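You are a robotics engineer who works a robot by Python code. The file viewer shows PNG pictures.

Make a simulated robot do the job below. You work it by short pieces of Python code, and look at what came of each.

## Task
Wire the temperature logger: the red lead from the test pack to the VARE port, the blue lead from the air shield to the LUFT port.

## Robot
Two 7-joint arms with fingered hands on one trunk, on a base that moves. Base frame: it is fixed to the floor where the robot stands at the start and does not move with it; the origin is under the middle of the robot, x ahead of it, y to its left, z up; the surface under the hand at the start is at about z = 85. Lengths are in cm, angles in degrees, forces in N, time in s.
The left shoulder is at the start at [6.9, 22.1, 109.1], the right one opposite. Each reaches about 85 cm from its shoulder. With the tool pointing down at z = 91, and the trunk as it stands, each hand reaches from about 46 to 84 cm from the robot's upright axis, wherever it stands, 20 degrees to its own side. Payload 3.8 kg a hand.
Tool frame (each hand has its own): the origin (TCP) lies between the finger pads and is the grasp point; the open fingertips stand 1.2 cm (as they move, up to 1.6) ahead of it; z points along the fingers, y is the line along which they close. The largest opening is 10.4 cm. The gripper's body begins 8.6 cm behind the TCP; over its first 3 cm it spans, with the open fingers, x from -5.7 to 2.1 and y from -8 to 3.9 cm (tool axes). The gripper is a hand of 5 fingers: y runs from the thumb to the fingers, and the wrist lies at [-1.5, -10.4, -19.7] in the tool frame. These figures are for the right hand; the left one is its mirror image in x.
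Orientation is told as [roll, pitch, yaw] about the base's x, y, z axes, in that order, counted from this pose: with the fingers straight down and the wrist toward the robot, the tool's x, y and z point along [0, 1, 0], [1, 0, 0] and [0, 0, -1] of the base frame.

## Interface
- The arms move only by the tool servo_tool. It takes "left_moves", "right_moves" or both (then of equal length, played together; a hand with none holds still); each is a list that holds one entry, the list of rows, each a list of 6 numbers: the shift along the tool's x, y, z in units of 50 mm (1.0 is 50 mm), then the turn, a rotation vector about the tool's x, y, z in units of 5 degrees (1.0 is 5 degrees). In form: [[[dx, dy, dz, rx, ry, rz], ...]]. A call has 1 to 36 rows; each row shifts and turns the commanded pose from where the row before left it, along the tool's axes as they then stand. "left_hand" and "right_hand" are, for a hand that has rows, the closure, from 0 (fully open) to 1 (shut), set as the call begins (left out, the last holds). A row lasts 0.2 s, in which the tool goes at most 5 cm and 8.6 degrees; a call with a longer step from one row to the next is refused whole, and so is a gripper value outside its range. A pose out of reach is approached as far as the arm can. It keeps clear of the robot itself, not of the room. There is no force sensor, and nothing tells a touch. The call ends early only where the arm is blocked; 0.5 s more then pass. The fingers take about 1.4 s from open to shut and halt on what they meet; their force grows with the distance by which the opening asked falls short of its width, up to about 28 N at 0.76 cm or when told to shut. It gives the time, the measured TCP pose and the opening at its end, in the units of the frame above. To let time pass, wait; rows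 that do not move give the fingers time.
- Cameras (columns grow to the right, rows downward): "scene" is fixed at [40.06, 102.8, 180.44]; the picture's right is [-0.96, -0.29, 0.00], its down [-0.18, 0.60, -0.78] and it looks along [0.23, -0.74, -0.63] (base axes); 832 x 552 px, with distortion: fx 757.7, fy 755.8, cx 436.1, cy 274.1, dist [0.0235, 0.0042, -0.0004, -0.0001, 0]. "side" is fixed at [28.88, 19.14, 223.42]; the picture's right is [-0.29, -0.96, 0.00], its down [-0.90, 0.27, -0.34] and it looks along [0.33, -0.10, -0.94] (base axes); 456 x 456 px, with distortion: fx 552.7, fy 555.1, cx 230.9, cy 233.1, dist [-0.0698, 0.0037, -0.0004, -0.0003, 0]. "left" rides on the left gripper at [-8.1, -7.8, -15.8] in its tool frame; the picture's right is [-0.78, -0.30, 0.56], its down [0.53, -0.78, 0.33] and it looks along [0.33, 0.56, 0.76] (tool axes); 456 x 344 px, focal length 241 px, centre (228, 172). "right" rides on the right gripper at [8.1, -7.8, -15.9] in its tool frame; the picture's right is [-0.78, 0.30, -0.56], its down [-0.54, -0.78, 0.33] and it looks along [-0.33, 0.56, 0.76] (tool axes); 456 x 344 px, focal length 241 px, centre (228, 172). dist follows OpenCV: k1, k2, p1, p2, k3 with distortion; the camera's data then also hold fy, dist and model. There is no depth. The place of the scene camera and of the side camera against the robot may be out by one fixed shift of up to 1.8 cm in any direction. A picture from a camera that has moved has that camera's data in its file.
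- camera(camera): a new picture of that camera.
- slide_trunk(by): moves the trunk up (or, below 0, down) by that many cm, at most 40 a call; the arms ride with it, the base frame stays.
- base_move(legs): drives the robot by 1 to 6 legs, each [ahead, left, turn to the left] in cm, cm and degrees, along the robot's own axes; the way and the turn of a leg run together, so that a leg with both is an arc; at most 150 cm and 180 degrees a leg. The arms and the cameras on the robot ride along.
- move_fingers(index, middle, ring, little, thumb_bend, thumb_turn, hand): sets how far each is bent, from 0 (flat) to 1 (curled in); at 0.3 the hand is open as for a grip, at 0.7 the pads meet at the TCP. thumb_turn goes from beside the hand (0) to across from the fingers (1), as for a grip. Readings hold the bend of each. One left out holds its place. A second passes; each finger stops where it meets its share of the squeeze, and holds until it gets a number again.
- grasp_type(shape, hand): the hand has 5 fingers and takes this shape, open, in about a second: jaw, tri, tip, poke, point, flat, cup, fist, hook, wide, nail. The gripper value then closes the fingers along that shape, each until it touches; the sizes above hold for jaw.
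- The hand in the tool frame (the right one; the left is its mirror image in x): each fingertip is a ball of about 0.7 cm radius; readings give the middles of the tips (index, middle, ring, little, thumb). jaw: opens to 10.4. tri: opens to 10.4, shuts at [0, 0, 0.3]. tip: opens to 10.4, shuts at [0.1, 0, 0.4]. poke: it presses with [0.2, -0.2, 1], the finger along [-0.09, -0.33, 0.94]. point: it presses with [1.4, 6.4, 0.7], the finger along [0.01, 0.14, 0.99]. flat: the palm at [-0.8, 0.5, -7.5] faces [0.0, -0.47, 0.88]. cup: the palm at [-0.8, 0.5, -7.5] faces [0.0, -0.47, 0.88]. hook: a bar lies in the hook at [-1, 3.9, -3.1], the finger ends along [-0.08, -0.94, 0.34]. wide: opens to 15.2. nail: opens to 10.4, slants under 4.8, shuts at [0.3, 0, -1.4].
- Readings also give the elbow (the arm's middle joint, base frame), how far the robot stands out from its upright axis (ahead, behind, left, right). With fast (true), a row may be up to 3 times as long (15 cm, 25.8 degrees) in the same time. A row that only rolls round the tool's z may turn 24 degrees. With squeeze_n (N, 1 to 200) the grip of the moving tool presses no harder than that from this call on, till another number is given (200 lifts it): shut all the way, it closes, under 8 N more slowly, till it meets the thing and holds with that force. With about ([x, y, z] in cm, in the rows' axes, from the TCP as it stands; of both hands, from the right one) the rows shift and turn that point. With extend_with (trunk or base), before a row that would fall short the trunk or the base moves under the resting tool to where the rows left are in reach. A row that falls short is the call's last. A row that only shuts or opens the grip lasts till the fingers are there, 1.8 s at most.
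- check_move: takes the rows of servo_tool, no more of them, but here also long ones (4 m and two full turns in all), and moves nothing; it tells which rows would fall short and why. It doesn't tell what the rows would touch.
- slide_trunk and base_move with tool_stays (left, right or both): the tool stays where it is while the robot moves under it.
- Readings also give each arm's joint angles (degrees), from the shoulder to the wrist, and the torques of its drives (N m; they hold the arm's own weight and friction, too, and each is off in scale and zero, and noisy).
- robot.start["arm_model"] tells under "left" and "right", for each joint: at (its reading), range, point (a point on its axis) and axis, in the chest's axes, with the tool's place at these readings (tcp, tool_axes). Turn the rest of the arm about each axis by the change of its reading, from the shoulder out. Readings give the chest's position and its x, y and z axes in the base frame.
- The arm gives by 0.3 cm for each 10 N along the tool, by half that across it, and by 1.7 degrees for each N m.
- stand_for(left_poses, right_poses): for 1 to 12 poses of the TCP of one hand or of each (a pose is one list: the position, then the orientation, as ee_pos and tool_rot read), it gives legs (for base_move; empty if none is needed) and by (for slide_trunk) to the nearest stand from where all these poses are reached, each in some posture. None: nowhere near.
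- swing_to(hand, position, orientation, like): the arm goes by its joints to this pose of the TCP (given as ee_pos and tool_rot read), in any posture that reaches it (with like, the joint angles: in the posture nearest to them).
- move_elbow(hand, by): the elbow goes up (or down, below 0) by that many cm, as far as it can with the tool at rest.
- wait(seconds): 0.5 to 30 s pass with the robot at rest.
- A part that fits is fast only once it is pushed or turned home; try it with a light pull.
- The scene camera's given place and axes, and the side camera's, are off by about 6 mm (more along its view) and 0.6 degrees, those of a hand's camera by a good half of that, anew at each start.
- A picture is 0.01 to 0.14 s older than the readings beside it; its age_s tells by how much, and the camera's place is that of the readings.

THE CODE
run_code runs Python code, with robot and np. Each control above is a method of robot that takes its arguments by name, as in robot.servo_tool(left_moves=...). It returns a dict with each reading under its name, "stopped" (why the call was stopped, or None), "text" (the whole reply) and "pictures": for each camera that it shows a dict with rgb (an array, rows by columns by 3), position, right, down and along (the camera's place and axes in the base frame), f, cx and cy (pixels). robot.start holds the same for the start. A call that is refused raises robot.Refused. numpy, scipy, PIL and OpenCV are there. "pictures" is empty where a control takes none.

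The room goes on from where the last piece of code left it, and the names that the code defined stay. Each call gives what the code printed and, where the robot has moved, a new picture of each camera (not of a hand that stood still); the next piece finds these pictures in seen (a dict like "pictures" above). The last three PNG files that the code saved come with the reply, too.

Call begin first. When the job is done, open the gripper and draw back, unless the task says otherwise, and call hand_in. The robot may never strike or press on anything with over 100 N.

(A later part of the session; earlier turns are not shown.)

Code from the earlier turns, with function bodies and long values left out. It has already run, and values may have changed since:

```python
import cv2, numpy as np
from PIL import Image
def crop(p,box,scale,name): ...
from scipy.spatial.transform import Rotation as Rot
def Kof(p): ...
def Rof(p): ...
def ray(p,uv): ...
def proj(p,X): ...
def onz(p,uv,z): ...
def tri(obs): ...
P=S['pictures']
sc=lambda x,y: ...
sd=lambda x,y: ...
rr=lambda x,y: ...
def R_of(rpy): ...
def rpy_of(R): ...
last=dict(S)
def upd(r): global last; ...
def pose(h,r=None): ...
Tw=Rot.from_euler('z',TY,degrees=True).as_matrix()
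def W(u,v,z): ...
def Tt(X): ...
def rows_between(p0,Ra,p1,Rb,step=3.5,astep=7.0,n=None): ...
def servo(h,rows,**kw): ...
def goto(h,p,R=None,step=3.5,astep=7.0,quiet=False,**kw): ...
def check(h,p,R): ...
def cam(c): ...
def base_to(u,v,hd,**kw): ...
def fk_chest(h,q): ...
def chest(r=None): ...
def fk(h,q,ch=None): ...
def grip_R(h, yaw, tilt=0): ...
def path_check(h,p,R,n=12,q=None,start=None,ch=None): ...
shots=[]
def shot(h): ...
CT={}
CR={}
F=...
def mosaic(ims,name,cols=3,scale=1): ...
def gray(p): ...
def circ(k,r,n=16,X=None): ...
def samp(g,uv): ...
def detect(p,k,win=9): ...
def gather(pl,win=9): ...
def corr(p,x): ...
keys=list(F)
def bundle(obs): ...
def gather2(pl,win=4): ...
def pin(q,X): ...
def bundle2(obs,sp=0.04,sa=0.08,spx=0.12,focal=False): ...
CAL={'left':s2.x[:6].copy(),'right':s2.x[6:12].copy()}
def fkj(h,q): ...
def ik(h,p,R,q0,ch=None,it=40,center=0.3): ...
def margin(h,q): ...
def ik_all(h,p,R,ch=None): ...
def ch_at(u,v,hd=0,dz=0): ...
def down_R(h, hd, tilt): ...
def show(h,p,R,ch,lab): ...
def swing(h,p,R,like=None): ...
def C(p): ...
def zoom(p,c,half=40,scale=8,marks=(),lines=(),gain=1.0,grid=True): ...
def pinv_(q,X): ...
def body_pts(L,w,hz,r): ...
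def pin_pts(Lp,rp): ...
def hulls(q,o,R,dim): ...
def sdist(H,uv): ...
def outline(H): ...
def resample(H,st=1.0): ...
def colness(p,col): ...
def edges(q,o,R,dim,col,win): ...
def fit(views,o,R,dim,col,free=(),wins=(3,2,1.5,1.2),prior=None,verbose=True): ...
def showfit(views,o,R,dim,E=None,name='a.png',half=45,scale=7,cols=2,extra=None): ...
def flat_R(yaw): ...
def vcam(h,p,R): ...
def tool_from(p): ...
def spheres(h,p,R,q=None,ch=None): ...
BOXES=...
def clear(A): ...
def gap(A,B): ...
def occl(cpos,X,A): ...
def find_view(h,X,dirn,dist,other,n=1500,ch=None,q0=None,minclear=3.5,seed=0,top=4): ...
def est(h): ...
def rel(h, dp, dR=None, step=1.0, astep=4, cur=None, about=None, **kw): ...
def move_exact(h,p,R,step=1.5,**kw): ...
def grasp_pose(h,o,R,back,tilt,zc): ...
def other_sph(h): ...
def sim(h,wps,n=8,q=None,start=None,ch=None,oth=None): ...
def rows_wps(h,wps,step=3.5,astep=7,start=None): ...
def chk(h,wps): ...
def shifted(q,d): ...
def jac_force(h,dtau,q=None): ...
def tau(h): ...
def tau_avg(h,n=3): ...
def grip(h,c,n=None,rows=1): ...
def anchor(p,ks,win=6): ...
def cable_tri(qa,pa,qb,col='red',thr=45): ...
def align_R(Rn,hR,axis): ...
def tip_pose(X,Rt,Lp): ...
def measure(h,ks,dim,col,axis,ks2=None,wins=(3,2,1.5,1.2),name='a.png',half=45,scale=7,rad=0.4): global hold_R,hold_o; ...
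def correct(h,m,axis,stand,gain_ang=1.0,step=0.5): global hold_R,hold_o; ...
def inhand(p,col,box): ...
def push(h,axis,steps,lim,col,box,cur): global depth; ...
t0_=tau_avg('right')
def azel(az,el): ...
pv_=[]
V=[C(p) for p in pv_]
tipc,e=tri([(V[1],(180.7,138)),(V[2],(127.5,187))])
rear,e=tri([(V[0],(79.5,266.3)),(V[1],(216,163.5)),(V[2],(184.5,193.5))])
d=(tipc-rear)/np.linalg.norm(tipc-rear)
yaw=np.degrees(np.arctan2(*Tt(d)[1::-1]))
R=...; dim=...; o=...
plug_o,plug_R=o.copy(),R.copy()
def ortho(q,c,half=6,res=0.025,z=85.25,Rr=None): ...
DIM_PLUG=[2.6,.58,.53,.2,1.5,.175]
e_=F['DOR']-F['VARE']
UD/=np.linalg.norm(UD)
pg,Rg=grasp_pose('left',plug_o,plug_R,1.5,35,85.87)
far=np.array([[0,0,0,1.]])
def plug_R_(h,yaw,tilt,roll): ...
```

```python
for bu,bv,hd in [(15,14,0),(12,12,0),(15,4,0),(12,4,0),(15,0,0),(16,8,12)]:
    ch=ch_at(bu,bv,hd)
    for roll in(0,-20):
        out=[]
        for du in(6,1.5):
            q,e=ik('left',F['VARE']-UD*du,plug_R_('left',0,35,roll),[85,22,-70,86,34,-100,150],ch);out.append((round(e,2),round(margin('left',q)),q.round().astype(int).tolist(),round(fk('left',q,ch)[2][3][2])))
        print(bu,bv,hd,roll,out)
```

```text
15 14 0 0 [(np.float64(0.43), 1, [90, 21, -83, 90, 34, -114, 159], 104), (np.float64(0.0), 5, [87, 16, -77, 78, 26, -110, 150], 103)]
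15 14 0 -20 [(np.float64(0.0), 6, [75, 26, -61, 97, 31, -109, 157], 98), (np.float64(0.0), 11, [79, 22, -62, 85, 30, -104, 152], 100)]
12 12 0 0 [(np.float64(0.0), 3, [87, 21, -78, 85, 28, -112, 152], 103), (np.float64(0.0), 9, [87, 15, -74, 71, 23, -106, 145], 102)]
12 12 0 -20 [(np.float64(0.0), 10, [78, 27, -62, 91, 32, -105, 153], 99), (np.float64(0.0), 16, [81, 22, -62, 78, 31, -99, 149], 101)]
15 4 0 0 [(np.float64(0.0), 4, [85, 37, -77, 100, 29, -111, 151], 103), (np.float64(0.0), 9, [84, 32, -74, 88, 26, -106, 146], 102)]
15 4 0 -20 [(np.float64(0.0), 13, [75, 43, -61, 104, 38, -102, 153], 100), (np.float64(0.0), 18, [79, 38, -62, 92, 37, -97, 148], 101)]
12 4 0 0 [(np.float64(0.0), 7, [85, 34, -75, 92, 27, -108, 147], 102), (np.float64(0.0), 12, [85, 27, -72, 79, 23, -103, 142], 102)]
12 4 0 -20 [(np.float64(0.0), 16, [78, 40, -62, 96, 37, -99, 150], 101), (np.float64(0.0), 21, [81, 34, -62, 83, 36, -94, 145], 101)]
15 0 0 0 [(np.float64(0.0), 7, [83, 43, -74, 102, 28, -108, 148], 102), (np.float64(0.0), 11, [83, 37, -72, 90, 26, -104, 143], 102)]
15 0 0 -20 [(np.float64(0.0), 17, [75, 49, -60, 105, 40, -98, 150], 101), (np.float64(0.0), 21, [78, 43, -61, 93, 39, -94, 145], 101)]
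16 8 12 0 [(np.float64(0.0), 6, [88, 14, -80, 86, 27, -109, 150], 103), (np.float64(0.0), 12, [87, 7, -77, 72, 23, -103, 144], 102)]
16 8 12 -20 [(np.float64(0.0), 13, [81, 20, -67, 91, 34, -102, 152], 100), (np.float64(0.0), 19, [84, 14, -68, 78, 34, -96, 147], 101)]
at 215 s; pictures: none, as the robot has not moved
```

```python
print('board',[Tt(onz(P['scene'],uv,85)).round() for uv in[(527,146),(609,90),(472,122)]],'fan',[Tt(onz(P['scene'],uv,86)).round() for uv in[(640,103),(712,127),(753,92)]])
BOXES['board']=((84,-75,85),(108,-34,116));BOXES['fan']=((52,-85,85),(82,-52,102))
goto('right',W(60,16,110),Tw@R_of((0,0,0)),step=2.5)
base_to(14,9,0)
print(Tt(pose('left')[0]),Tt(pose('right')[0]),Tt(last['right_elbow']),clear(spheres('right',*pose('right'),last['right_joint angles'])))
w=[(W(58,32,100),grip_R('left',210,10)),(pg+[0,0,6],grip_R('left',160,25)),(pg+[0,0,3],Rg)]
sim('left',w);chk('left',w)
```

```text
board [array([ 88., -37.,  85.]), array([ 88., -79.,  85.]), array([107., -39.,  85.])] fan [array([ 76., -75.,  86.]), array([ 55., -74.,  86.]), array([  55., -101.,   86.])]
right at [ 60.03  16.22 110.1 ] err [0.03 0.22 0.1 ] ang err 0.28 w 3.28 q [106.2, 54.3, -54.8, 121.9, 77.6, -106.0, 60.3]
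base [14.21  8.95] 0.40000000000000213
[ 62.98  32.51 110.03] [ 60.05  -7.85 110.02] [ 40.13 -35.33 111.99] {'table': 20.1, 'logger': 36.1, 'pack': 64.7, 'shield': 21.3, 'wall': 42.8, 'board': 29.5, 'fan': 15.8}
  sim [ 58.  32. 100.] ikerr 0.00 margin 28 |q6| 75 gap 21.6 {'table': 13.8, 'logger': 19.4, 'pack': 26.0, 'shield': 25.7, 'wall': 40.8, 'board': 65.5, 'fan': 79.3} [ 98.  77. -69. 112. 119. -76. -21.]
  sim [53.34 30.51 92.12] ikerr 0.00 margin 13 |q6| 79 gap 31.9 {'table': 6.0, 'logger': 15.5, 'pack': 21.3, 'shield': 21.7, 'wall': 36.8, 'board': 63.5, 'fan': 76.6} [  91.   58.  -76.   97.  129. -102.  -57.]
  sim [53.34 30.51 89.12] ikerr 0.00 margin 9 |q6| 99 gap 33.4 {'table': 3.0, 'logger': 10.3, 'pack': 18.9, 'shield': 20.5, 'wall': 33.7, 'board': 62.7, 'fan': 75.9} [  97.   51.  -91.   88.  132. -106.  -61.]
  check: every row is in reach
at 219 s; pictures: scene, right, left, side
```

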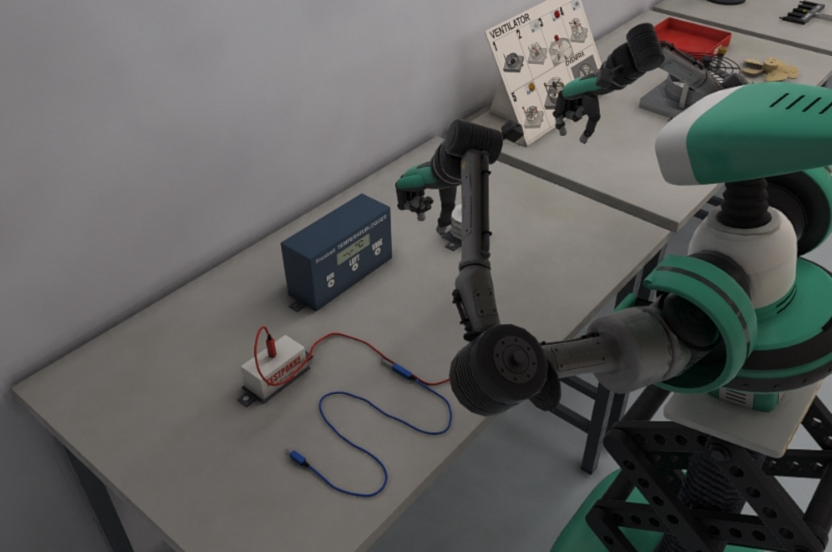

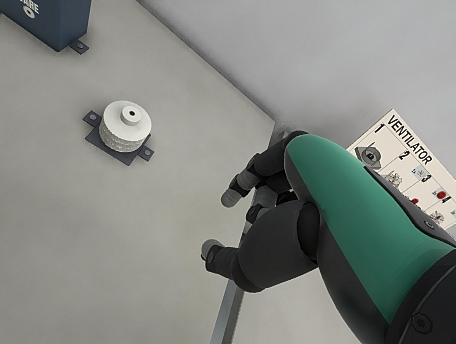

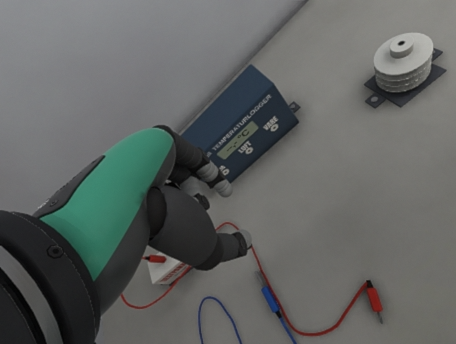

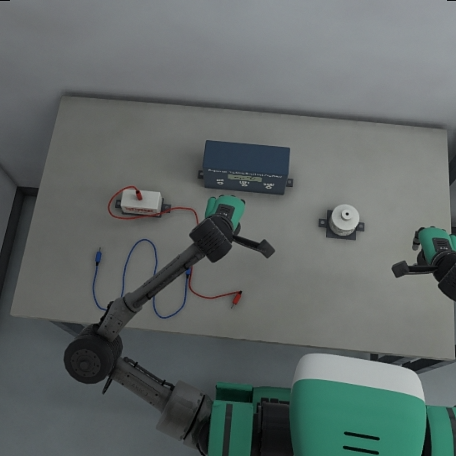

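```python
shot('left');shot('right')
pg,Rg=grasp_pose('left',plug_o,plug_R,1.5,32,85.87)
goto('left',*w[0],step=2.5,left_hand=0.77);shot('left')
goto('left',*w[1],step=2.5);l0=shot('left')
l1=move_exact('left',pg+[0,0,2.5],Rg)
def tipcircles(h):
    q=vcam(h,np.zeros(3),np.eye(3));ft=np.array(last[h+'_fingertips'])[[0,4]];t=np.linspace(0,6.3,30)
    return [pinv_(q,X+0.7*(np.outer(np.cos(t),q['right'])+np.outer(np.sin(t),q['down']))) for X in ft]
print(last['left_fingertips'],last['left_width'],last['left_joint angles'],Tt(last['left_elbow']))
mosaic([zoom(l0,(245,235),50,6,gain=1.6,lines=[outline(H) for H in hulls(C(l0),plug_o,plug_R,DIM_PLUG)]),zoom(l1,(240,222),50,6,gain=1.6,lines=tipcircles('left')+[outline(H) for H in hulls(C(l1),plug_o,plug_R,DIM_PLUG)])],'a.png',2)
```

```text
left at [57.97 32.05 99.97] err [-0.03  0.05 -0.03] ang err 0.17 w 2.45 q [107.3, 78.2, -78.9, 112.1, 121.0, -74.4, -22.3]
left at [53.32 30.48 92.26] err [-0.02 -0.03  0.14] ang err 0.28 w 2.45 q [101.1, 59.1, -87.5, 97.3, 133.2, -99.2, -59.5]
left cam-pose [53.35 30.82 88.59] err [ 0.02  0.31 -0.04] ang [-0.07  0.2   0.03] ee err [-0.14  0.27 -0.08]
[[0.03, 1.89, 0.45], [0.88, -0.36, -4.72], [2.49, -0.73, -5.57], [3.69, -0.76, -6.14], [-0.03, -2.02, 0.32]] 2.45 [96.9, 53.1, -90.0, 90.8, 131.3, -103.6, -62.5] [ 40.66  52.8  106.96]
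at 224 s; pictures: scene, left, side, a.png
```

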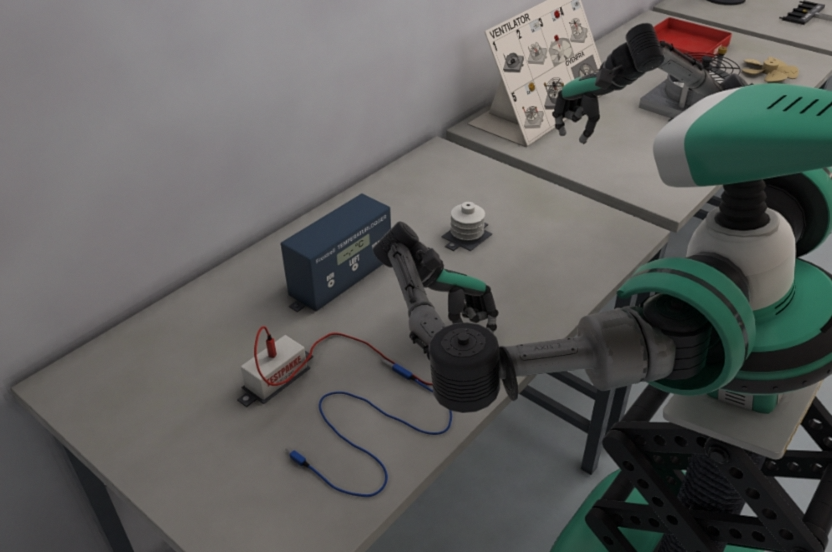

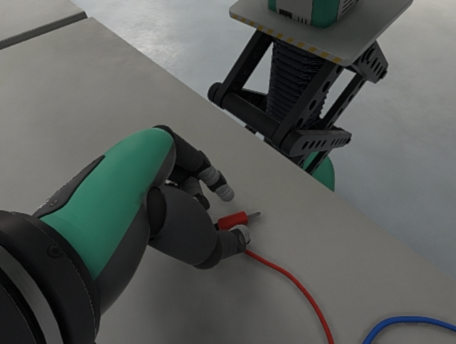

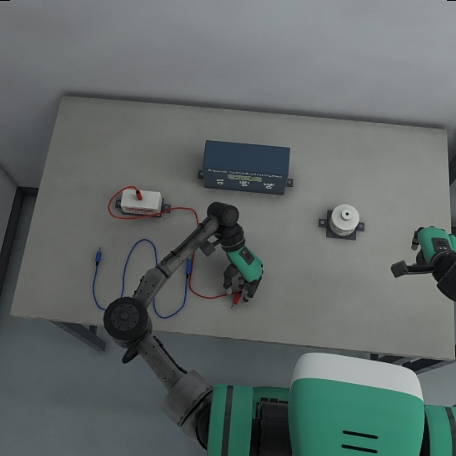

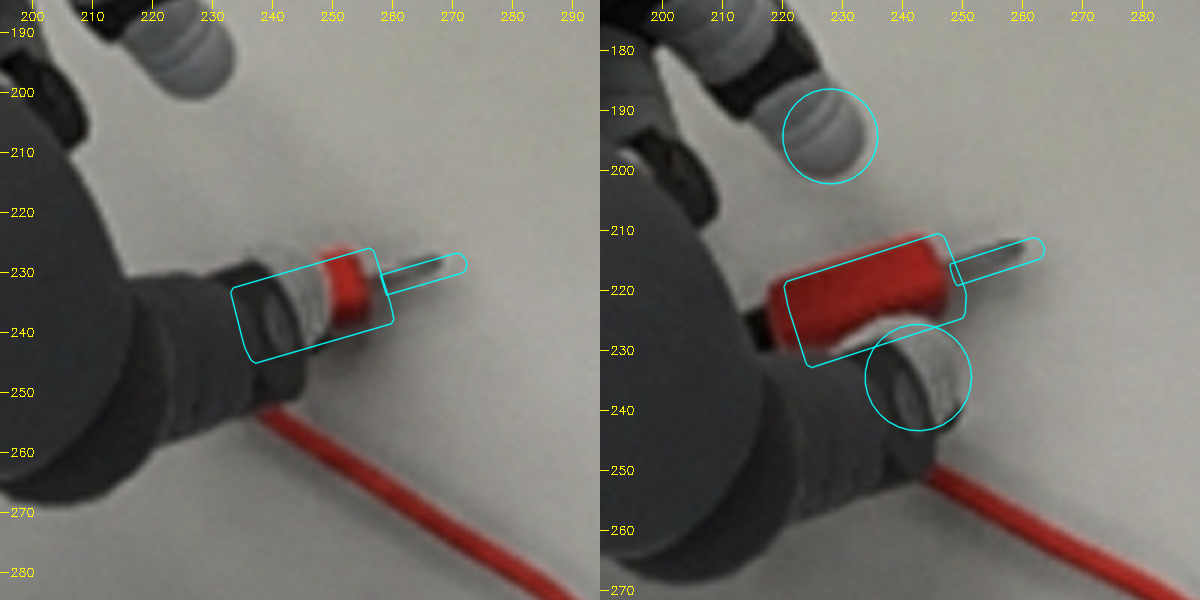

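```python
seen_ids=set();uniq=[]
for i,p in enumerate(shots):
    key=(p['hand'],)+tuple(np.round(p['position']/1.5))+tuple(np.round(p['along']*10))
    if key not in seen_ids: seen_ids.add(key);p['i']=i;uniq.append(p)
obs=gather2(uniq,win=5)
res=[(p['i'],p['hand'],k,(uv-proj(C(p),F[k])).round(1).tolist(),round(s_),round(np.linalg.norm(F[k]-p['position']))) for p,k,uv,s_ in obs if p['i']>20]
for r_ in res: print(r_)
```

```text
(21, 'right', 'DOR', [-0.0, 0.2], 105, 56)
(21, 'right', 'LUFT', [0.0, 0.2], 108, 54)
(21, 'right', 'VARE', [0.0, 0.1], 106, 52)
(21, 'right', 'shield', [0.2, -0.6], 198, 43)
(22, 'right', 'DOR', [-1.3, -0.2], 107, 57)
(22, 'right', 'pack', [-1.6, 0.4], 73, 69)
(23, 'right', 'DOR', [-1.3, -0.4], 99, 55)
(23, 'right', 'LUFT', [-1.2, -0.6], 129, 50)
(24, 'right', 'DOR', [-2.1, 0.7], 107, 60)
(25, 'right', 'DOR', [-1.7, 0.0], 96, 56)
(25, 'right', 'LUFT', [-1.7, -0.1], 104, 52)
(25, 'right', 'VARE', [-1.7, -0.4], 123, 48)
(26, 'right', 'pack', [-1.9, 1.2], 77, 64)
(47, 'left', 'pack', [-1.2, -0.2], 87, 24)
(48, 'right', 'pack', [-2.5, -0.8], 138, 23)
(50, 'right', 'pack', [-0.9, -1.8], 95, 16)
(51, 'right', 'pack', [-1.5, -0.5], 110, 17)
(53, 'right', 'pack', [-1.9, -0.2], 102, 21)
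(56, 'right', 'pack', [-1.5, -0.1], 114, 28)
(61, 'right', 'pack', [-0.5, -0.3], 107, 21)
(65, 'right', 'pack', [-0.5, -1.4], 82, 22)
(94, 'right', 'DOR', [0.5, -0.3], 138, 38)
(94, 'right', 'LUFT', [0.5, -0.3], 143, 37)
(94, 'right', 'VARE', [0.4, -0.3], 145, 37)
(95, 'right', 'DOR', [-0.9, -0.5], 138, 47)
(96, 'right', 'DOR', [-0.7, 0.2], 139, 44)
(96, 'right', 'LUFT', [-0.6, 0.1], 142, 43)
(97, 'left', 'LUFT', [-0.6, 0.4], 40, 47)
(97, 'left', 'VARE', [-0.5, 0.4], 46, 47)
(97, 'left', 'shield', [-0.4, 0.0], 141, 45)
(98, 'right', 'VARE', [0.1, -0.3], 115, 54)
(98, 'right', 'shield', [-0.4, -0.8], 191, 41)
(99, 'left', 'shield', [-1.0, -0.5], 90, 48)
at 224 s; pictures: none, as the robot has not moved
```

```python
obs=[o_ for o_ in obs if not(o_[0]['i']==7 and o_[1]=='shield')]
s2=bundle2(obs,sp=0.04,sa=0.1)
Nn=s2.x[29:].reshape(-1,6);print('noise rms',np.sqrt((Nn**2).mean(0)))
oldCAL=dict(CAL);oldF=dict(F)
CAL={'left':s2.x[:6].copy(),'right':s2.x[6:12].copy()}
for k,X in zip(keys,s2.x[14:29].reshape(-1,3)): F[k]=X
V=[C(p) for p in pv_]
o,R,dim,E=fit(V,plug_o,plug_R,DIM_PLUG,'red',prior=lambda o2,R2,d:R2[2,:2]*300);print(Tt(o),Tt(R[:,0]))
plug_o,plug_R=o,R
o,R,dim,E=fit([C(l1)],plug_o-plug_R[:,0]*0.1,plug_R,DIM_PLUG,'red',prior=lambda o2,R2,d:np.r_[R2[2,:2]*300,(o2[2]-plug_o[2])*100]);print(Tt(o),Tt(R[:,0]))
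mosaic([zoom(l1,(240,222),50,6,gain=1.6,lines=tipcircles('left')+[outline(H) for H in hulls(C(l1),plug_o,plug_R,DIM_PLUG)]),zoom(shots[98],(225,222),50,6,gain=1.2,lines=tipcircles('right'))],'a.png',2)
```

```text
n 88 chi2 86.68071630783851 dof 161 
 [-0.14  0.37 -0.84 -0.17 -0.3  -0.21  0.02 -0.19  0.44 -0.57 -0.27  0.12  0.   -0.  ] 
 [0.07 0.07 0.05 0.1  0.1  0.07 0.06 0.05 0.04 0.07 0.06 0.05 0.   0.  ]
{'DOR': array([83.06, 37.74, 89.41]), 'LUFT': array([83.  , 31.24, 89.4 ]), 'VARE': array([82.94, 24.75, 89.39]), 'shield': array([75.75,  4.31, 92.97]), 'pack': array([76.34, 58.34, 90.33])} [0.04 0.03 0.05 0.04 0.03 0.05 0.04 0.03 0.05 0.04 0.04 0.06 0.04 0.03 0.04]
noise rms [0.02 0.02 0.02 0.05 0.07 0.04]
fit med|res| 0.18 [[100, 42], [49, 25], [66, 23]]
[51.74 31.18 85.57] [-0.91  0.42 -0.  ]
fit med|res| 0.09 [[46, 23]]
[51.84 31.1  85.57] [-0.91  0.41 -0.  ]
at 224 s; pictures: a.png
```

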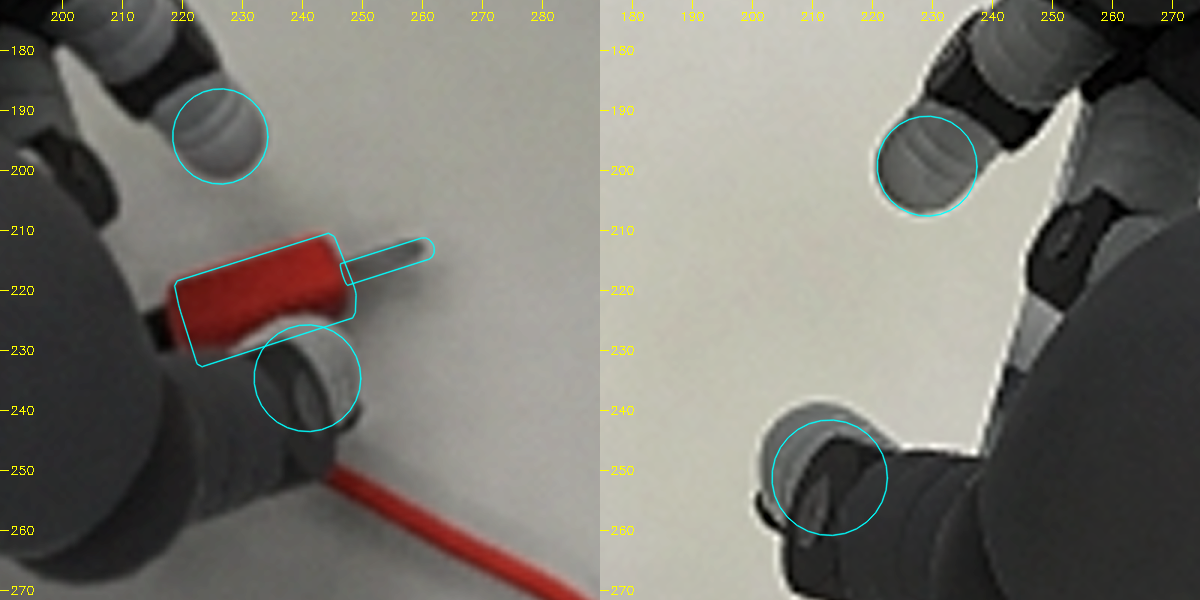

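```python
plug_o=(plug_o+2*o)/3;plug_R=R
pg,Rg=grasp_pose('left',plug_o,plug_R,1.5,32,85.88)
side=Rg[:,1]*0.18
move_exact('left',pg+side+plug_R[:,0]*1.0+[0,0,1.3],Rg,step=0.7)
l1=move_exact('left',pg+side+plug_R[:,0]*1.0+[0,0,0.2],Rg,step=0.4)
l2=move_exact('left',pg+side+[0,0,0.2],Rg,step=0.3)
mosaic([zoom(l,(240,215),45,7,gain=1.6,lines=[outline(H) for H in hulls(C(l),plug_o,plug_R,DIM_PLUG)]) for l in(l1,l2)],'a.png',2)
```

```text
left cam-pose [52.44 30.68 87.57] err [0.06 0.01 0.13] ang [ 0.29 -0.39 -0.23] ee err [-0.12 -0.02  0.06]
left cam-pose [52.42 30.64 86.24] err [ 0.04 -0.03 -0.1 ] ang [-0.18  0.09  0.44] ee err [-0.13 -0.01 -0.06]
left cam-pose [53.17 30.24 86.38] err [-0.12 -0.02  0.04] ang [-0.09  0.27 -0.16] ee err [ 0.01 -0.22  0.06]
at 227 s; pictures: scene, left, side, a.png
```

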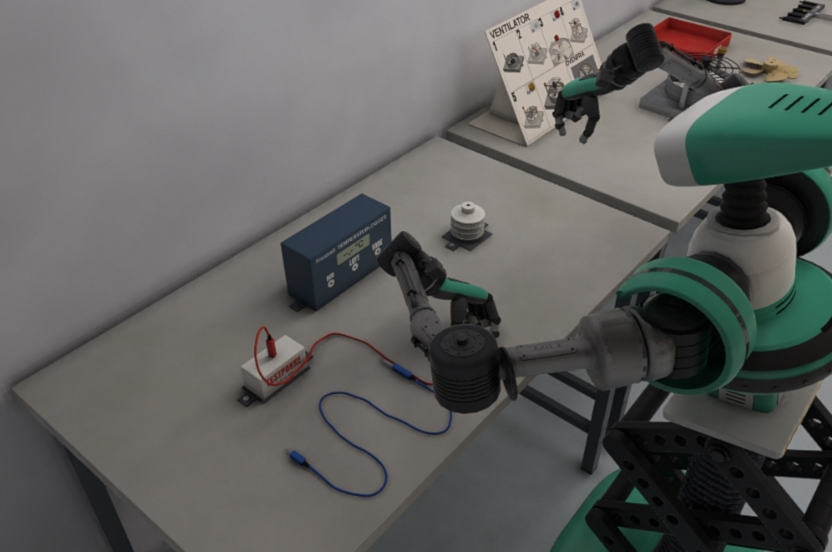

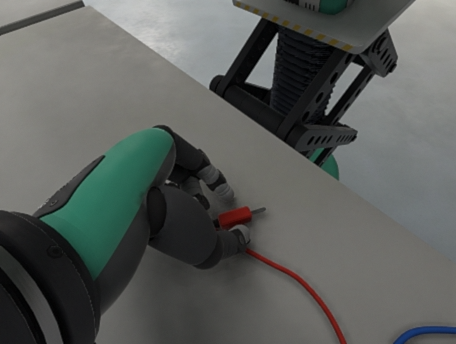

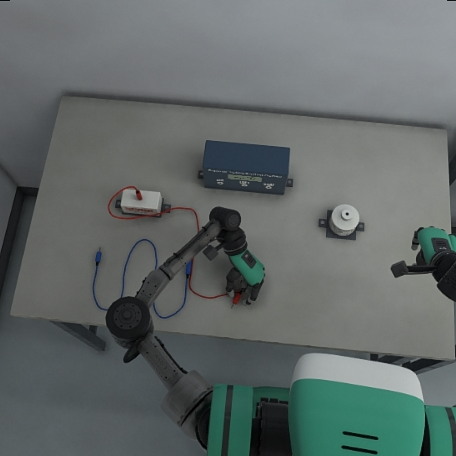

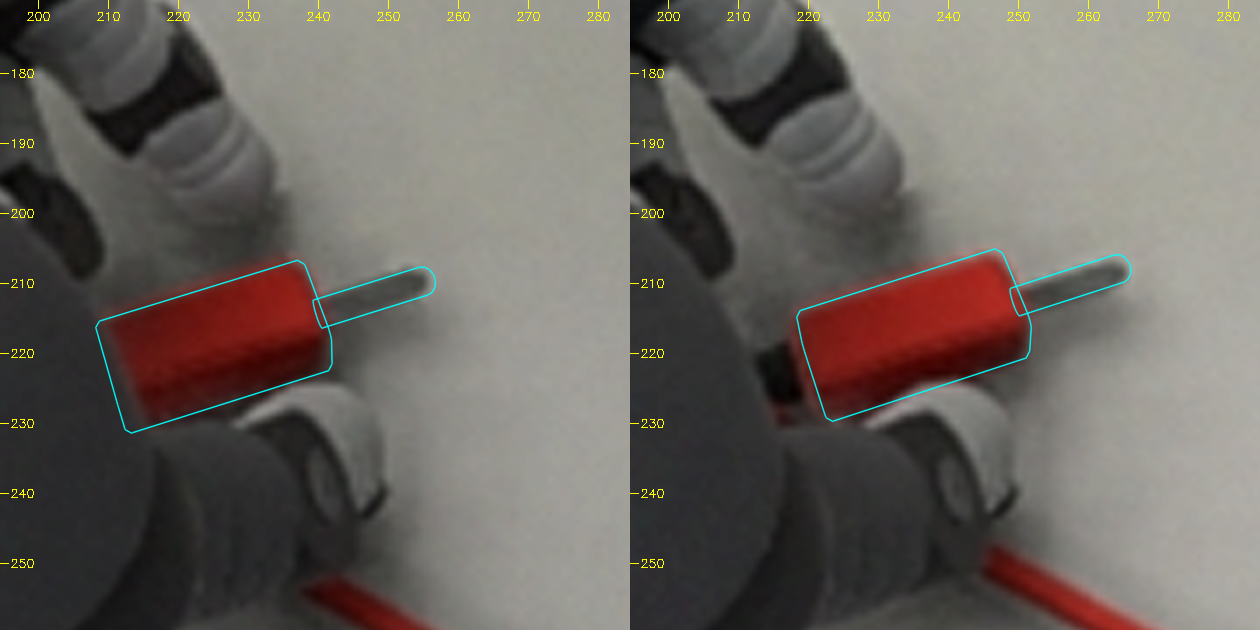

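```python
def touch_down(h,pg,maxn=5,lim=1.8):
    global t0_
    t0_=tau_avg(h)
    for i in range(maxn):
        rel(h,[0,0,-0.12]);Fz=jac_force(h,tau_avg(h,2)-t0_);s_,a,Ra=est(h)
        print(Tt(a-pg),'F',Fz,last[h+'_fingertips'][0],last[h+'_fingertips'][4],last[h+'_width'])
        if Fz[2]>lim: break
    return s_
rel('left',-plug_R[:,0]*0.1-Rg[:,1]*0.05)
l0=touch_down('left',pg)
grip('left',1.0,6,4);l1=shot('left')
grip('left',1.0,22,4);l2=shot('left')
print(jac_force('left',tau_avg('left',2)-t0_))
mosaic([zoom(l,(240,215),38,6,gain=1.6) for l in(l0,l1,l2)],'a.png',3)
```

```text
[-0.01 -0.28  0.09] F [0.66 0.27 2.38] [-0.07, 1.86, 0.3] [0.0, -1.94, 0.28] 2.58
left width 0.67 [-0.07, 1.06, 0.41] [-0.04, -1.21, 0.25] [0.66, 0.98, 1.0, 1.0, 0.67, 1.0]
left width 0.73 [-0.06, 0.97, 0.43] [-0.04, -1.21, 0.25] [0.67, 1.0, 1.0, 1.0, 0.67, 1.0]
[-0.08  0.54  1.54]
at 235 s; pictures: scene, left, side, a.png
```

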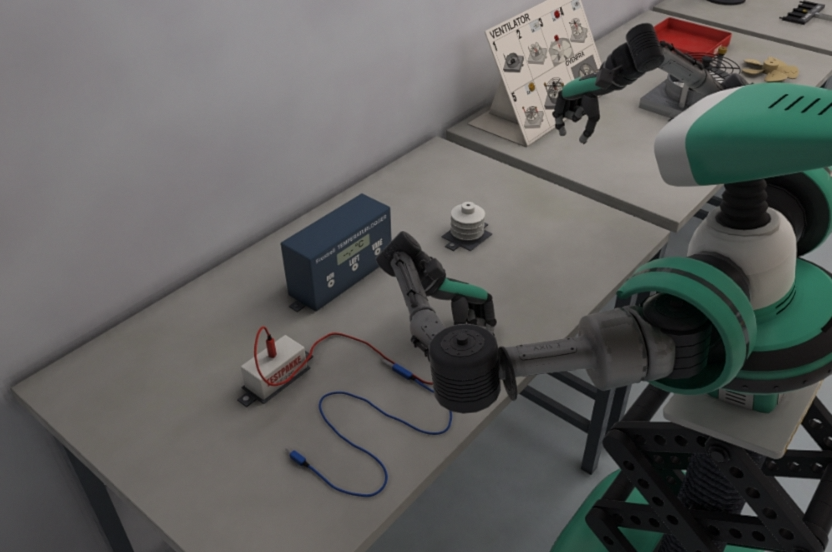

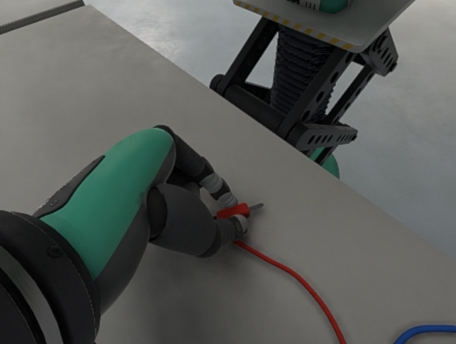

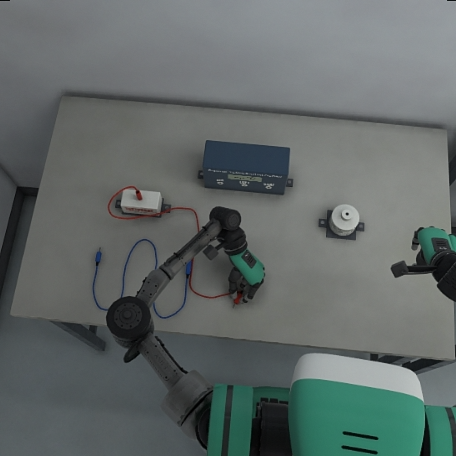

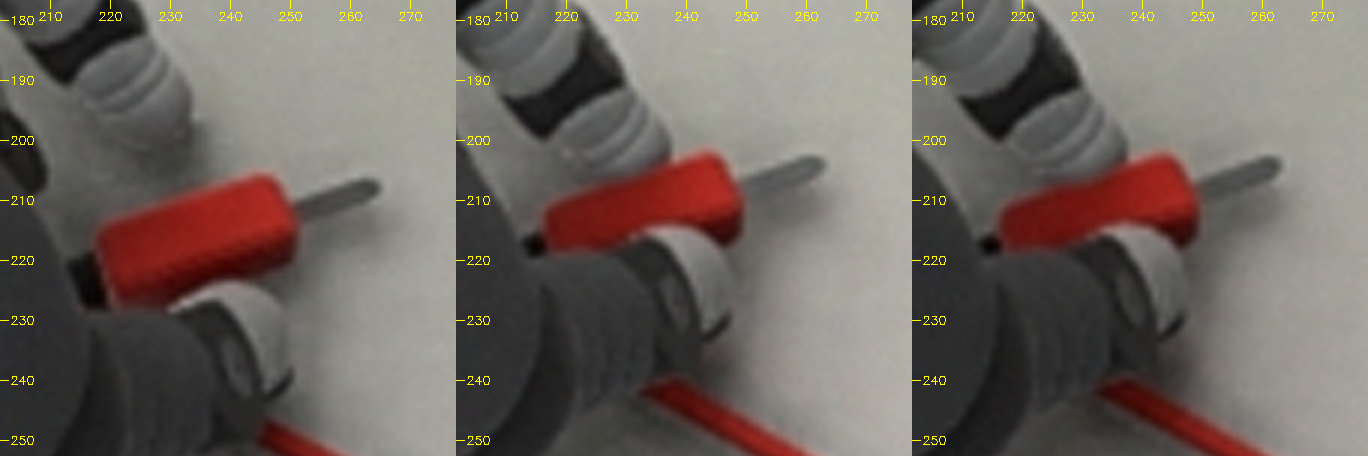

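```python
a,Ra=tool_from(l2)
o,R,dim,E=fit([C(l2)],plug_o+Ra[:,1]*0.25,plug_R,DIM_PLUG,'red',prior=lambda o2,R2,d:np.r_[R2[2,:2]*300,(o2[2]-plug_o[2])*100])
hold_o,hold_R=Ra.T@(o-a),Ra.T@R;print(hold_o,hold_R[:,0])
rel('left',[0,0,2],step=0.5)
goto('left',pg+[0,0,6]+W(1,1,0),grip_R('left',165,22),step=0.8,astep=2.5)
l3=shot('left');a,Ra=tool_from(l3)
mosaic([zoom(l3,(240,215),45,7,gain=1.6,lines=[outline(H) for H in hulls(C(l3),a+Ra@hold_o,Ra@hold_R,DIM_PLUG)])],'a.png',1)
```

```text
fit med|res| 0.13 [[48, 31]]
[-0.92  0.02  1.31] [-0.85  0.03  0.53]
left at [54.35 31.29 92.29] err [-0.02 -0.14  0.15] ang err 0.35 w 0.73 q [101.1, 62.2, -86.9, 97.8, 131.9, -95.7, -59.2]
at 238 s; pictures: scene, left, side, a.png
```

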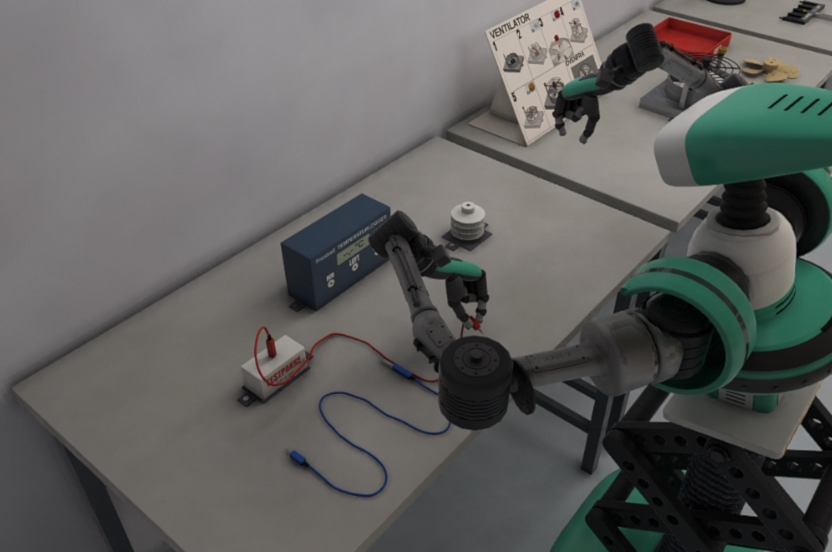

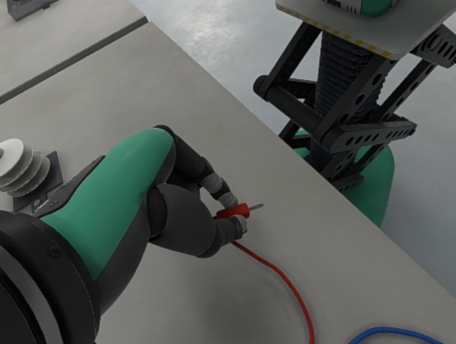

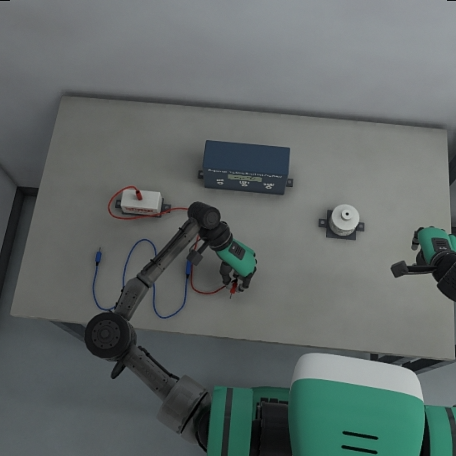

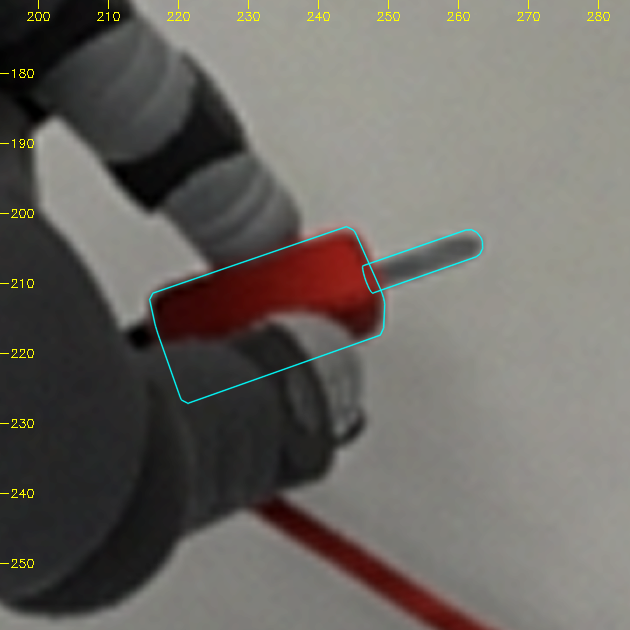

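```python
e_=F['DOR']-F['VARE'];UD=np.array([e_[1],-e_[0],0]);UD/=np.linalg.norm(UD);print(Tt(UD))
Ri=align_R(plug_R_('left',0,32,-18),hold_R,UD)
p_a=tip_pose(F['VARE']-UD*3.5,Ri,1.5)
w=[(W(60,31,93),plug_R_('left',215,18,0)),(W(67,28,92),plug_R_('left',275,15,-8)),(W(73,26,90.5),plug_R_('left',330,28,-15)),(p_a,Ri)]
sim('left',w+[(p_a+UD*5,Ri)]);chk('left',w)
```

```text
[ 1.   -0.01  0.  ]
  sim [60. 31. 93.] ikerr 0.00 margin 22 |q6| 68 gap 33.5 {'table': 6.2, 'logger': 15.1, 'pack': 20.1, 'shield': 21.9, 'wall': 37.7, 'board': 64.4, 'fan': 78.0} [ 91.  75. -74. 108. 119. -68. -21.]
  sim [67. 28. 92.] ikerr 0.00 margin 28 |q6| 61 gap 24.9 {'table': 5.6, 'logger': 10.3, 'pack': 19.8, 'shield': 19.8, 'wall': 35.3, 'board': 59.4, 'fan': 73.9} [ 92.  65. -74. 116.  73. -71.  62.]
  sim [73.  26.  90.5] ikerr 0.00 margin 28 |q6| 72 gap 24.6 {'table': 4.0, 'logger': 7.4, 'pack': 19.3, 'shield': 15.3, 'wall': 32.4, 'board': 56.7, 'fan': 73.4} [ 91.  51. -77. 110.  53. -87. 129.]
  sim [76.47 25.03 89.98] ikerr 0.00 margin 15 |q6| 89 gap 21.6 {'table': 3.4, 'logger': 5.5, 'pack': 21.1, 'shield': 12.7, 'wall': 30.5, 'board': 52.7, 'fan': 67.6} [  91.   38.  -77.   99.   47. -100.  157.]
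  sim [81.47 24.98 89.98] ikerr 0.00 margin 15 |q6| 96 gap 21.6 {'table': 3.4, 'logger': 0.5, 'pack': 22.6, 'shield': 12.6, 'wall': 25.5, 'board': 51.2, 'fan': 67.5} [ 90.  31. -74.  85.  44. -96. 150.]
  check: every row is in reach
at 238 s; pictures: scene, side
```

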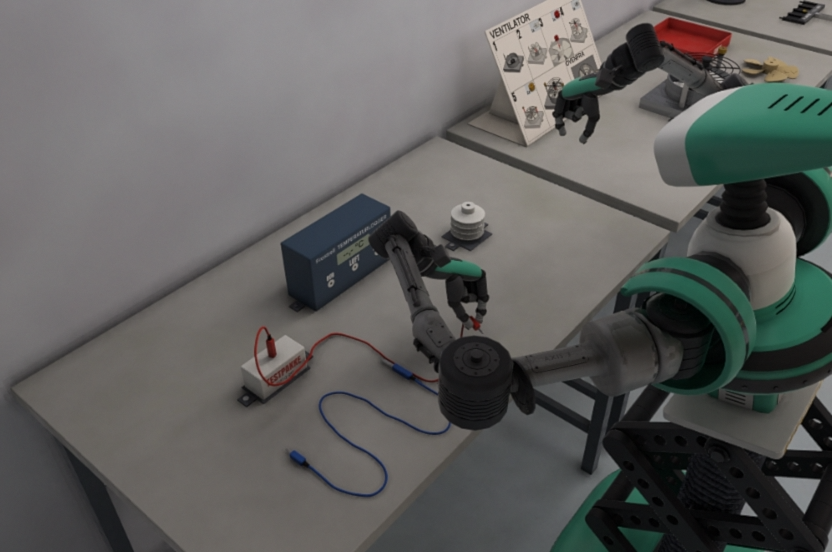

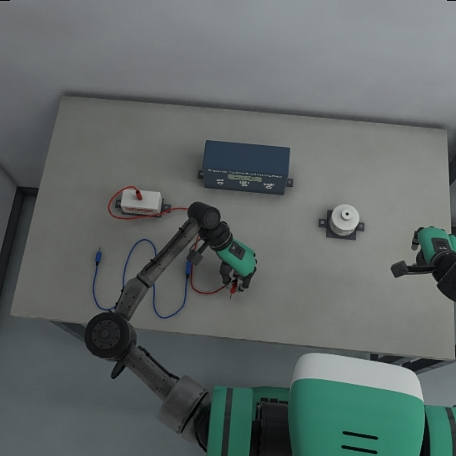

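```python
for p,R in w[:-1]: goto('left',p,R,step=1.2,astep=5);shot('left');print('   elbow',Tt(last['left_elbow']))
l1=move_exact('left',p_a,Ri,step=0.8);print(last['left_joint angles'],Tt(last['left_elbow']))
oth=np.r_[other_sph('right'),spheres('left',p_a+UD*5,Ri)]
for az,el,dist in [(235,12,20),(240,20,24),(225,10,22),(250,15,26)]:
    print(az,el,dist,'occl',occl(F['VARE']+azel(az,el)*dist,F['VARE']-UD*0.8,spheres('left',p_a+UD*3,Ri)));vw=find_view('right',F['VARE'],azel(az,el),dist,oth,n=1500,minclear=2.5,top=3)
```

```text
left at [59.95 30.9  92.97] err [-0.05 -0.1  -0.03] ang err 0.37 w 0.73 q [100.9, 75.3, -85.6, 107.5, 121.8, -65.8, -23.1]
   elbow [ 30.84  58.7  109.12]
left at [67.05 28.07 92.2 ] err [0.05 0.07 0.2 ] ang err 0.28 w 0.66 q [107.5, 66.1, -91.6, 115.4, 76.0, -65.3, 63.4]
   elbow [ 34.84  56.8  110.92]
left at [72.91 26.09 90.32] err [-0.09  0.09 -0.18] ang err 0.50 w 0.66 q [104.2, 52.1, -92.7, 110.2, 58.7, -80.5, 133.0]
   elbow [ 40.85  52.43 109.69]
left cam-pose [76.48 24.87 89.93] err [ 0.01 -0.16 -0.05] ang [-0.15 -0.1   0.3 ] ee err [ 0.06 -0.16 -0.08]
[102.0, 38.6, -91.9, 98.8, 55.6, -92.8, 163.1] [ 45.28  47.07 109.47]
235 12 20 occl 0.7511211953734624
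240 20 24 occl 0.9281677819289151
32 [89.91  9.66 92.54] [-24. -33.  61.] [ 92.  26. -86.  66.  85. -13. -24.] [87. 55.] {'table': 5.7, 'logger': 7.1, 'pack': 42.2, 'shield': 2.9, 'wall': 15.8, 'board': 24.8, 'fan': 22.4} 10.5
32 [88.14 15.21 94.91] [-19. -47.  73.] [ 103.   19. -110.   55.   36.   25.   49.] [ 99. 162.] {'table': 7.6, 'logger': 3.1, 'pack': 38.1, 'shield': 2.8, 'wall': 17.1, 'board': 24.8, 'fan': 26.1} 7.6
32 [88.62 14.01 93.92] [-11. -47.  63.] [ 102.   20. -110.   58.   43.   21.   47.] [ 90. 153.] {'table': 6.6, 'logger': 4.4, 'pack': 39.4, 'shield': 2.6, 'wall': 16.4, 'board': 24.6, 'fan': 25.4} 8.7
225 10 22 occl 0.3230867553679633
31 [86.06 13.71 97.7 ] [-65. -29.  83.] [ 83.  28. -79.  86. -12. -21.  33.] [106.  79.] {'table': 5.9, 'logger': 3.2, 'pack': 36.9, 'shield': 3.0, 'wall': 20.7, 'board': 29.6, 'fan': 21.5} 4.2
24 [85.45 14.67 98.95] [-66. -38.  89.] [ 74.  26. -68.  85. -29. -11.  46.] [ 70. 115.] {'table': 5.4, 'logger': 4.0, 'pack': 37.2, 'shield': 3.3, 'wall': 21.4, 'board': 30.2, 'fan': 22.1} 4.1
250 15 26 occl 1.282795919653683
at 249 s; pictures: scene, left, side
```

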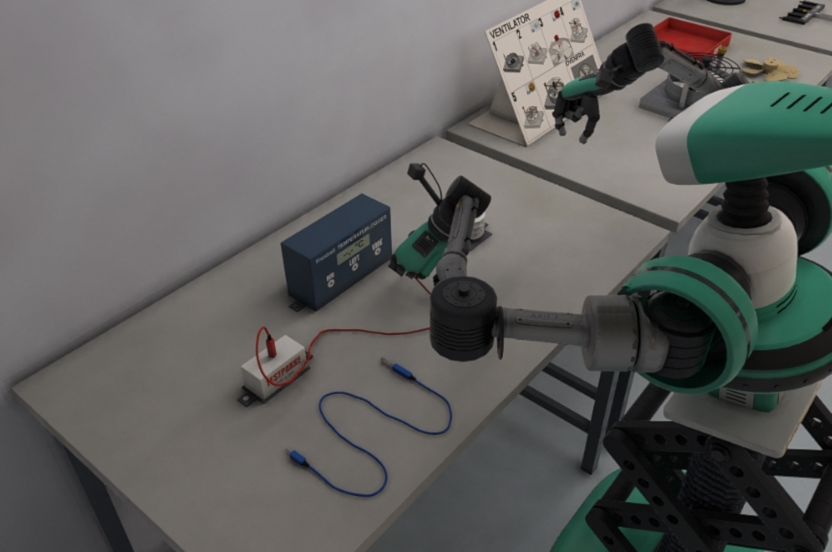

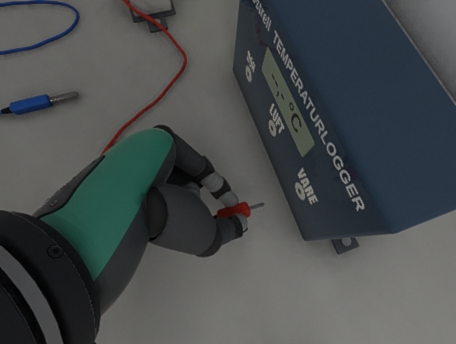

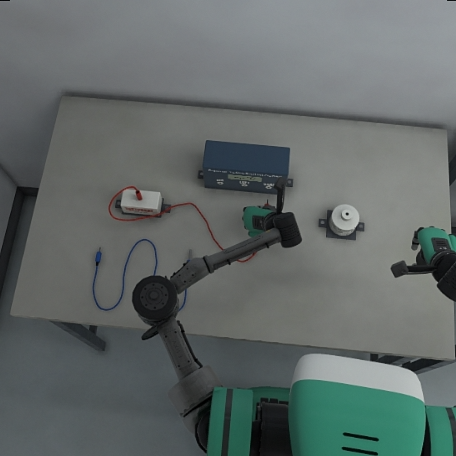

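```python
def find_view2(h,X,azr,elr,dr,other,occ,n=12000,minclear=4,seed=0,top=8,ch=None,q0=None,tgt=None):
    rs=np.random.RandomState(seed);out=[];q0=np.array(last[h+'_joint angles'] if q0 is None else q0,float);tgt=X if tgt is None else tgt
    for i in range(n):
        az,el,dist=rs.uniform(*azr),rs.uniform(*elr),rs.uniform(*dr);dirn=azel(az,el);cpos=X+dirn*dist
        if occl(cpos,tgt,occ)<0.4: continue
        uv=rs.uniform([50,45],[406,300]);vc=np.r_[(uv-[228,172])/241,1];vt=CR[h].T@vc/np.linalg.norm(vc)
        ax=np.cross(vt,-dirn);R1=cv2.Rodrigues(ax/np.linalg.norm(ax)*np.arccos(vt@-dirn))[0]
        R=cv2.Rodrigues(-dirn*rs.uniform(-np.pi,np.pi))[0]@R1;p=cpos-R@CT[h];A=spheres(h,p,R)
        if gap(A,other)<4 or occl(cpos,X,A[:-2])<2.5 or min(clear(A).values())<minclear: continue
        q,e=ik(h,p,R,q0,ch,it=25)
        if e>0.1: continue
        A=spheres(h,p,R,q,ch)
        if min(clear(A).values())<minclear or gap(A,other)<4: continue
        out.append((min(margin(h,q),20)*.5+min(abs(q[5]),25)*.3-0.05*np.abs(q-q0).max()+min(gap(A,other),8)*.5-dist*.7,p,R,q,uv,clear(A),gap(A,other),(az,el,dist)))
        if len(out)>150:break
    out.sort(key=lambda a:-a[0])
    for a in out[:top]: print(np.round(a[7]),Tt(a[1]),rpy_of(Tw.T@a[2]).round(),a[3].round(),a[4].round(),{k:v for k,v in a[5].items() if v<8},round(a[6],1))
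    return out
occ=np.r_[spheres('left',p_a+UD*3,Ri),[np.r_[F['shield']-[0,0,4],4.3]]]
vw=find_view2('right',F['VARE'],(220,260),(5,32),(17,34),oth,occ,tgt=F['VARE']-UD*0.8)
```

```text
[228.  23.  27.] [85.29 10.04 98.59] [-40. -31.  70.] [ 90.  34. -79.  88.  38. -23.   8.] [85. 94.] {'logger': 7.8, 'shield': 4.7} 7.5
[229.  24.  24.] [87.42 13.85 98.77] [-49. -26.  79.] [ 96.  26. -85.  78.  44. -17.  -2.] [89. 94.] {'logger': 4.2, 'shield': 5.4} 5.6
[236.  27.  27.] [ 87.56  11.05 100.12] [-52. -10.  84.] [ 98.  26. -80.  77.  66. -30. -37.] [129.  51.] {'logger': 6.2, 'shield': 7.7} 6.4
[236.  27.  26.] [ 88.52  12.35 100.62] [-52. -20.  84.] [100.  26. -86.  74.  72. -19. -34.] [87. 64.] {'logger': 6.2, 'shield': 6.7} 6.3
[250.  29.  26.] [89.92 13.22 94.85] [-22. -25.  83.] [ 92.   4. -57.  29. 109. -52. -81.] [128. 108.] {'logger': 4.0, 'shield': 7.1} 8.8
[235.  21.  27.] [86.65 10.04 94.55] [-55.  17.  87.] [ 98.  20. -83.  74.  60. -47. -51.] [265.  60.] {'logger': 4.6, 'shield': 4.5} 4.7
[251.  32.  31.] [88.23 11.43 97.76] [ 56. -36.  11.] [ 70.  16. -43.  56. 119. -30. -30.] [102. 288.] {'table': 4.2, 'logger': 7.8, 'shield': 4.3} 10.8
[250.  28.  29.] [89.2   7.62 92.93] [-14. -18.  69.] [ 90.  14. -63.  44.  98. -50. -57.] [135.  61.] {'table': 6.3, 'shield': 5.5} 12.0
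at 249 s; pictures: none, as the robot has not moved
```

```python
pv,Rv=vw[2][1],vw[2][2]
w=[(W(78,-4,108),Tw@R_of((-25,-5,40))),(W(85,5,104),Tw@R_of((-45,-10,72))),(pv,Rv)]
sim('right',w);t=chk('right',w)
if 'every row' in t:
    for p,R in w:
        goto('right',p,R,step=2,astep=5);print('  ',Tt(last['right_elbow']),{k:v for k,v in clear(spheres('right',*pose('right'),last['right_joint angles'])).items() if v<12},gap(other_sph('left'),other_sph('right')))
    m=measure('left',['VARE','LUFT'],DIM_PLUG,'red',UD,ks2=['VARE'],rad=0.25)
```

```text
sim [ 78.  -4. 108.] ikerr 0.00 margin 15 |q6| 73 gap 14.1 {'table': 21.5, 'logger': 23.7, 'pack': 56.4, 'shield': 14.7, 'wall': 26.3, 'board': 27.4, 'fan': 16.6} [112.  41. -77.  94.  68. -73.   7.]
  sim [ 85.   5. 104.] ikerr 0.00 margin 46 |q6| 45 gap 10.5 {'table': 17.1, 'logger': 13.3, 'pack': 46.3, 'shield': 11.1, 'wall': 21.6, 'board': 26.8, 'fan': 18.9} [100.  34. -75.  86.  62. -45. -24.]
  sim [ 87.56  11.05 100.12] ikerr 0.00 margin 48 |q6| 34 gap 8.6 {'table': 13.7, 'logger': 6.2, 'pack': 39.8, 'shield': 7.7, 'wall': 19.2, 'board': 26.8, 'fan': 19.9} [ 93.  25. -73.  77.  63. -34. -40.]
  check: every row is in reach
right at [ 77.85  -4.17 107.8 ] err [-0.15 -0.17 -0.2 ] ang err 0.10 w 3.28 q [103.2, 39.6, -65.4, 94.6, 61.9, -78.5, 5.0]
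   [ 45.26 -29.57 111.29] {} 14.216253806113748
right at [ 85.27   5.21 104.09] err [0.27 0.21 0.09] ang err 0.14 w 3.28 q [95.2, 31.7, -68.2, 85.5, 59.2, -48.4, -26.4]
   [ 47.37 -25.91 107.31] {'shield': 11.3} 10.308967588396943
right at [ 87.42  11.18 100.22] err [-0.14  0.14  0.1 ] ang err 0.17 w 3.28 q [92.6, 25.1, -72.0, 77.6, 62.6, -34.8, -40.2]
   [ 48.79 -22.57 105.58] {'logger': 6.2, 'shield': 7.8} 8.395824436902556
left anchor shift [[0.14140320314322707, 1.4610130737281963], [0.14667219235178663, 1.3169096439636547]]
right anchor shift [0.6  0.18]
fit med|res| 0.24 [[43, 33], [10, 23]]
tip-hole [-3.45  0.04  0.1 ] axis [ 0.97 -0.04  0.25] axis hits at [-0.   -0.09  1.  ] | in hand [-0.93  0.3   1.5 ] [-0.94 -0.08  0.32]
at 254 s; pictures: scene, right, side, a.png
```

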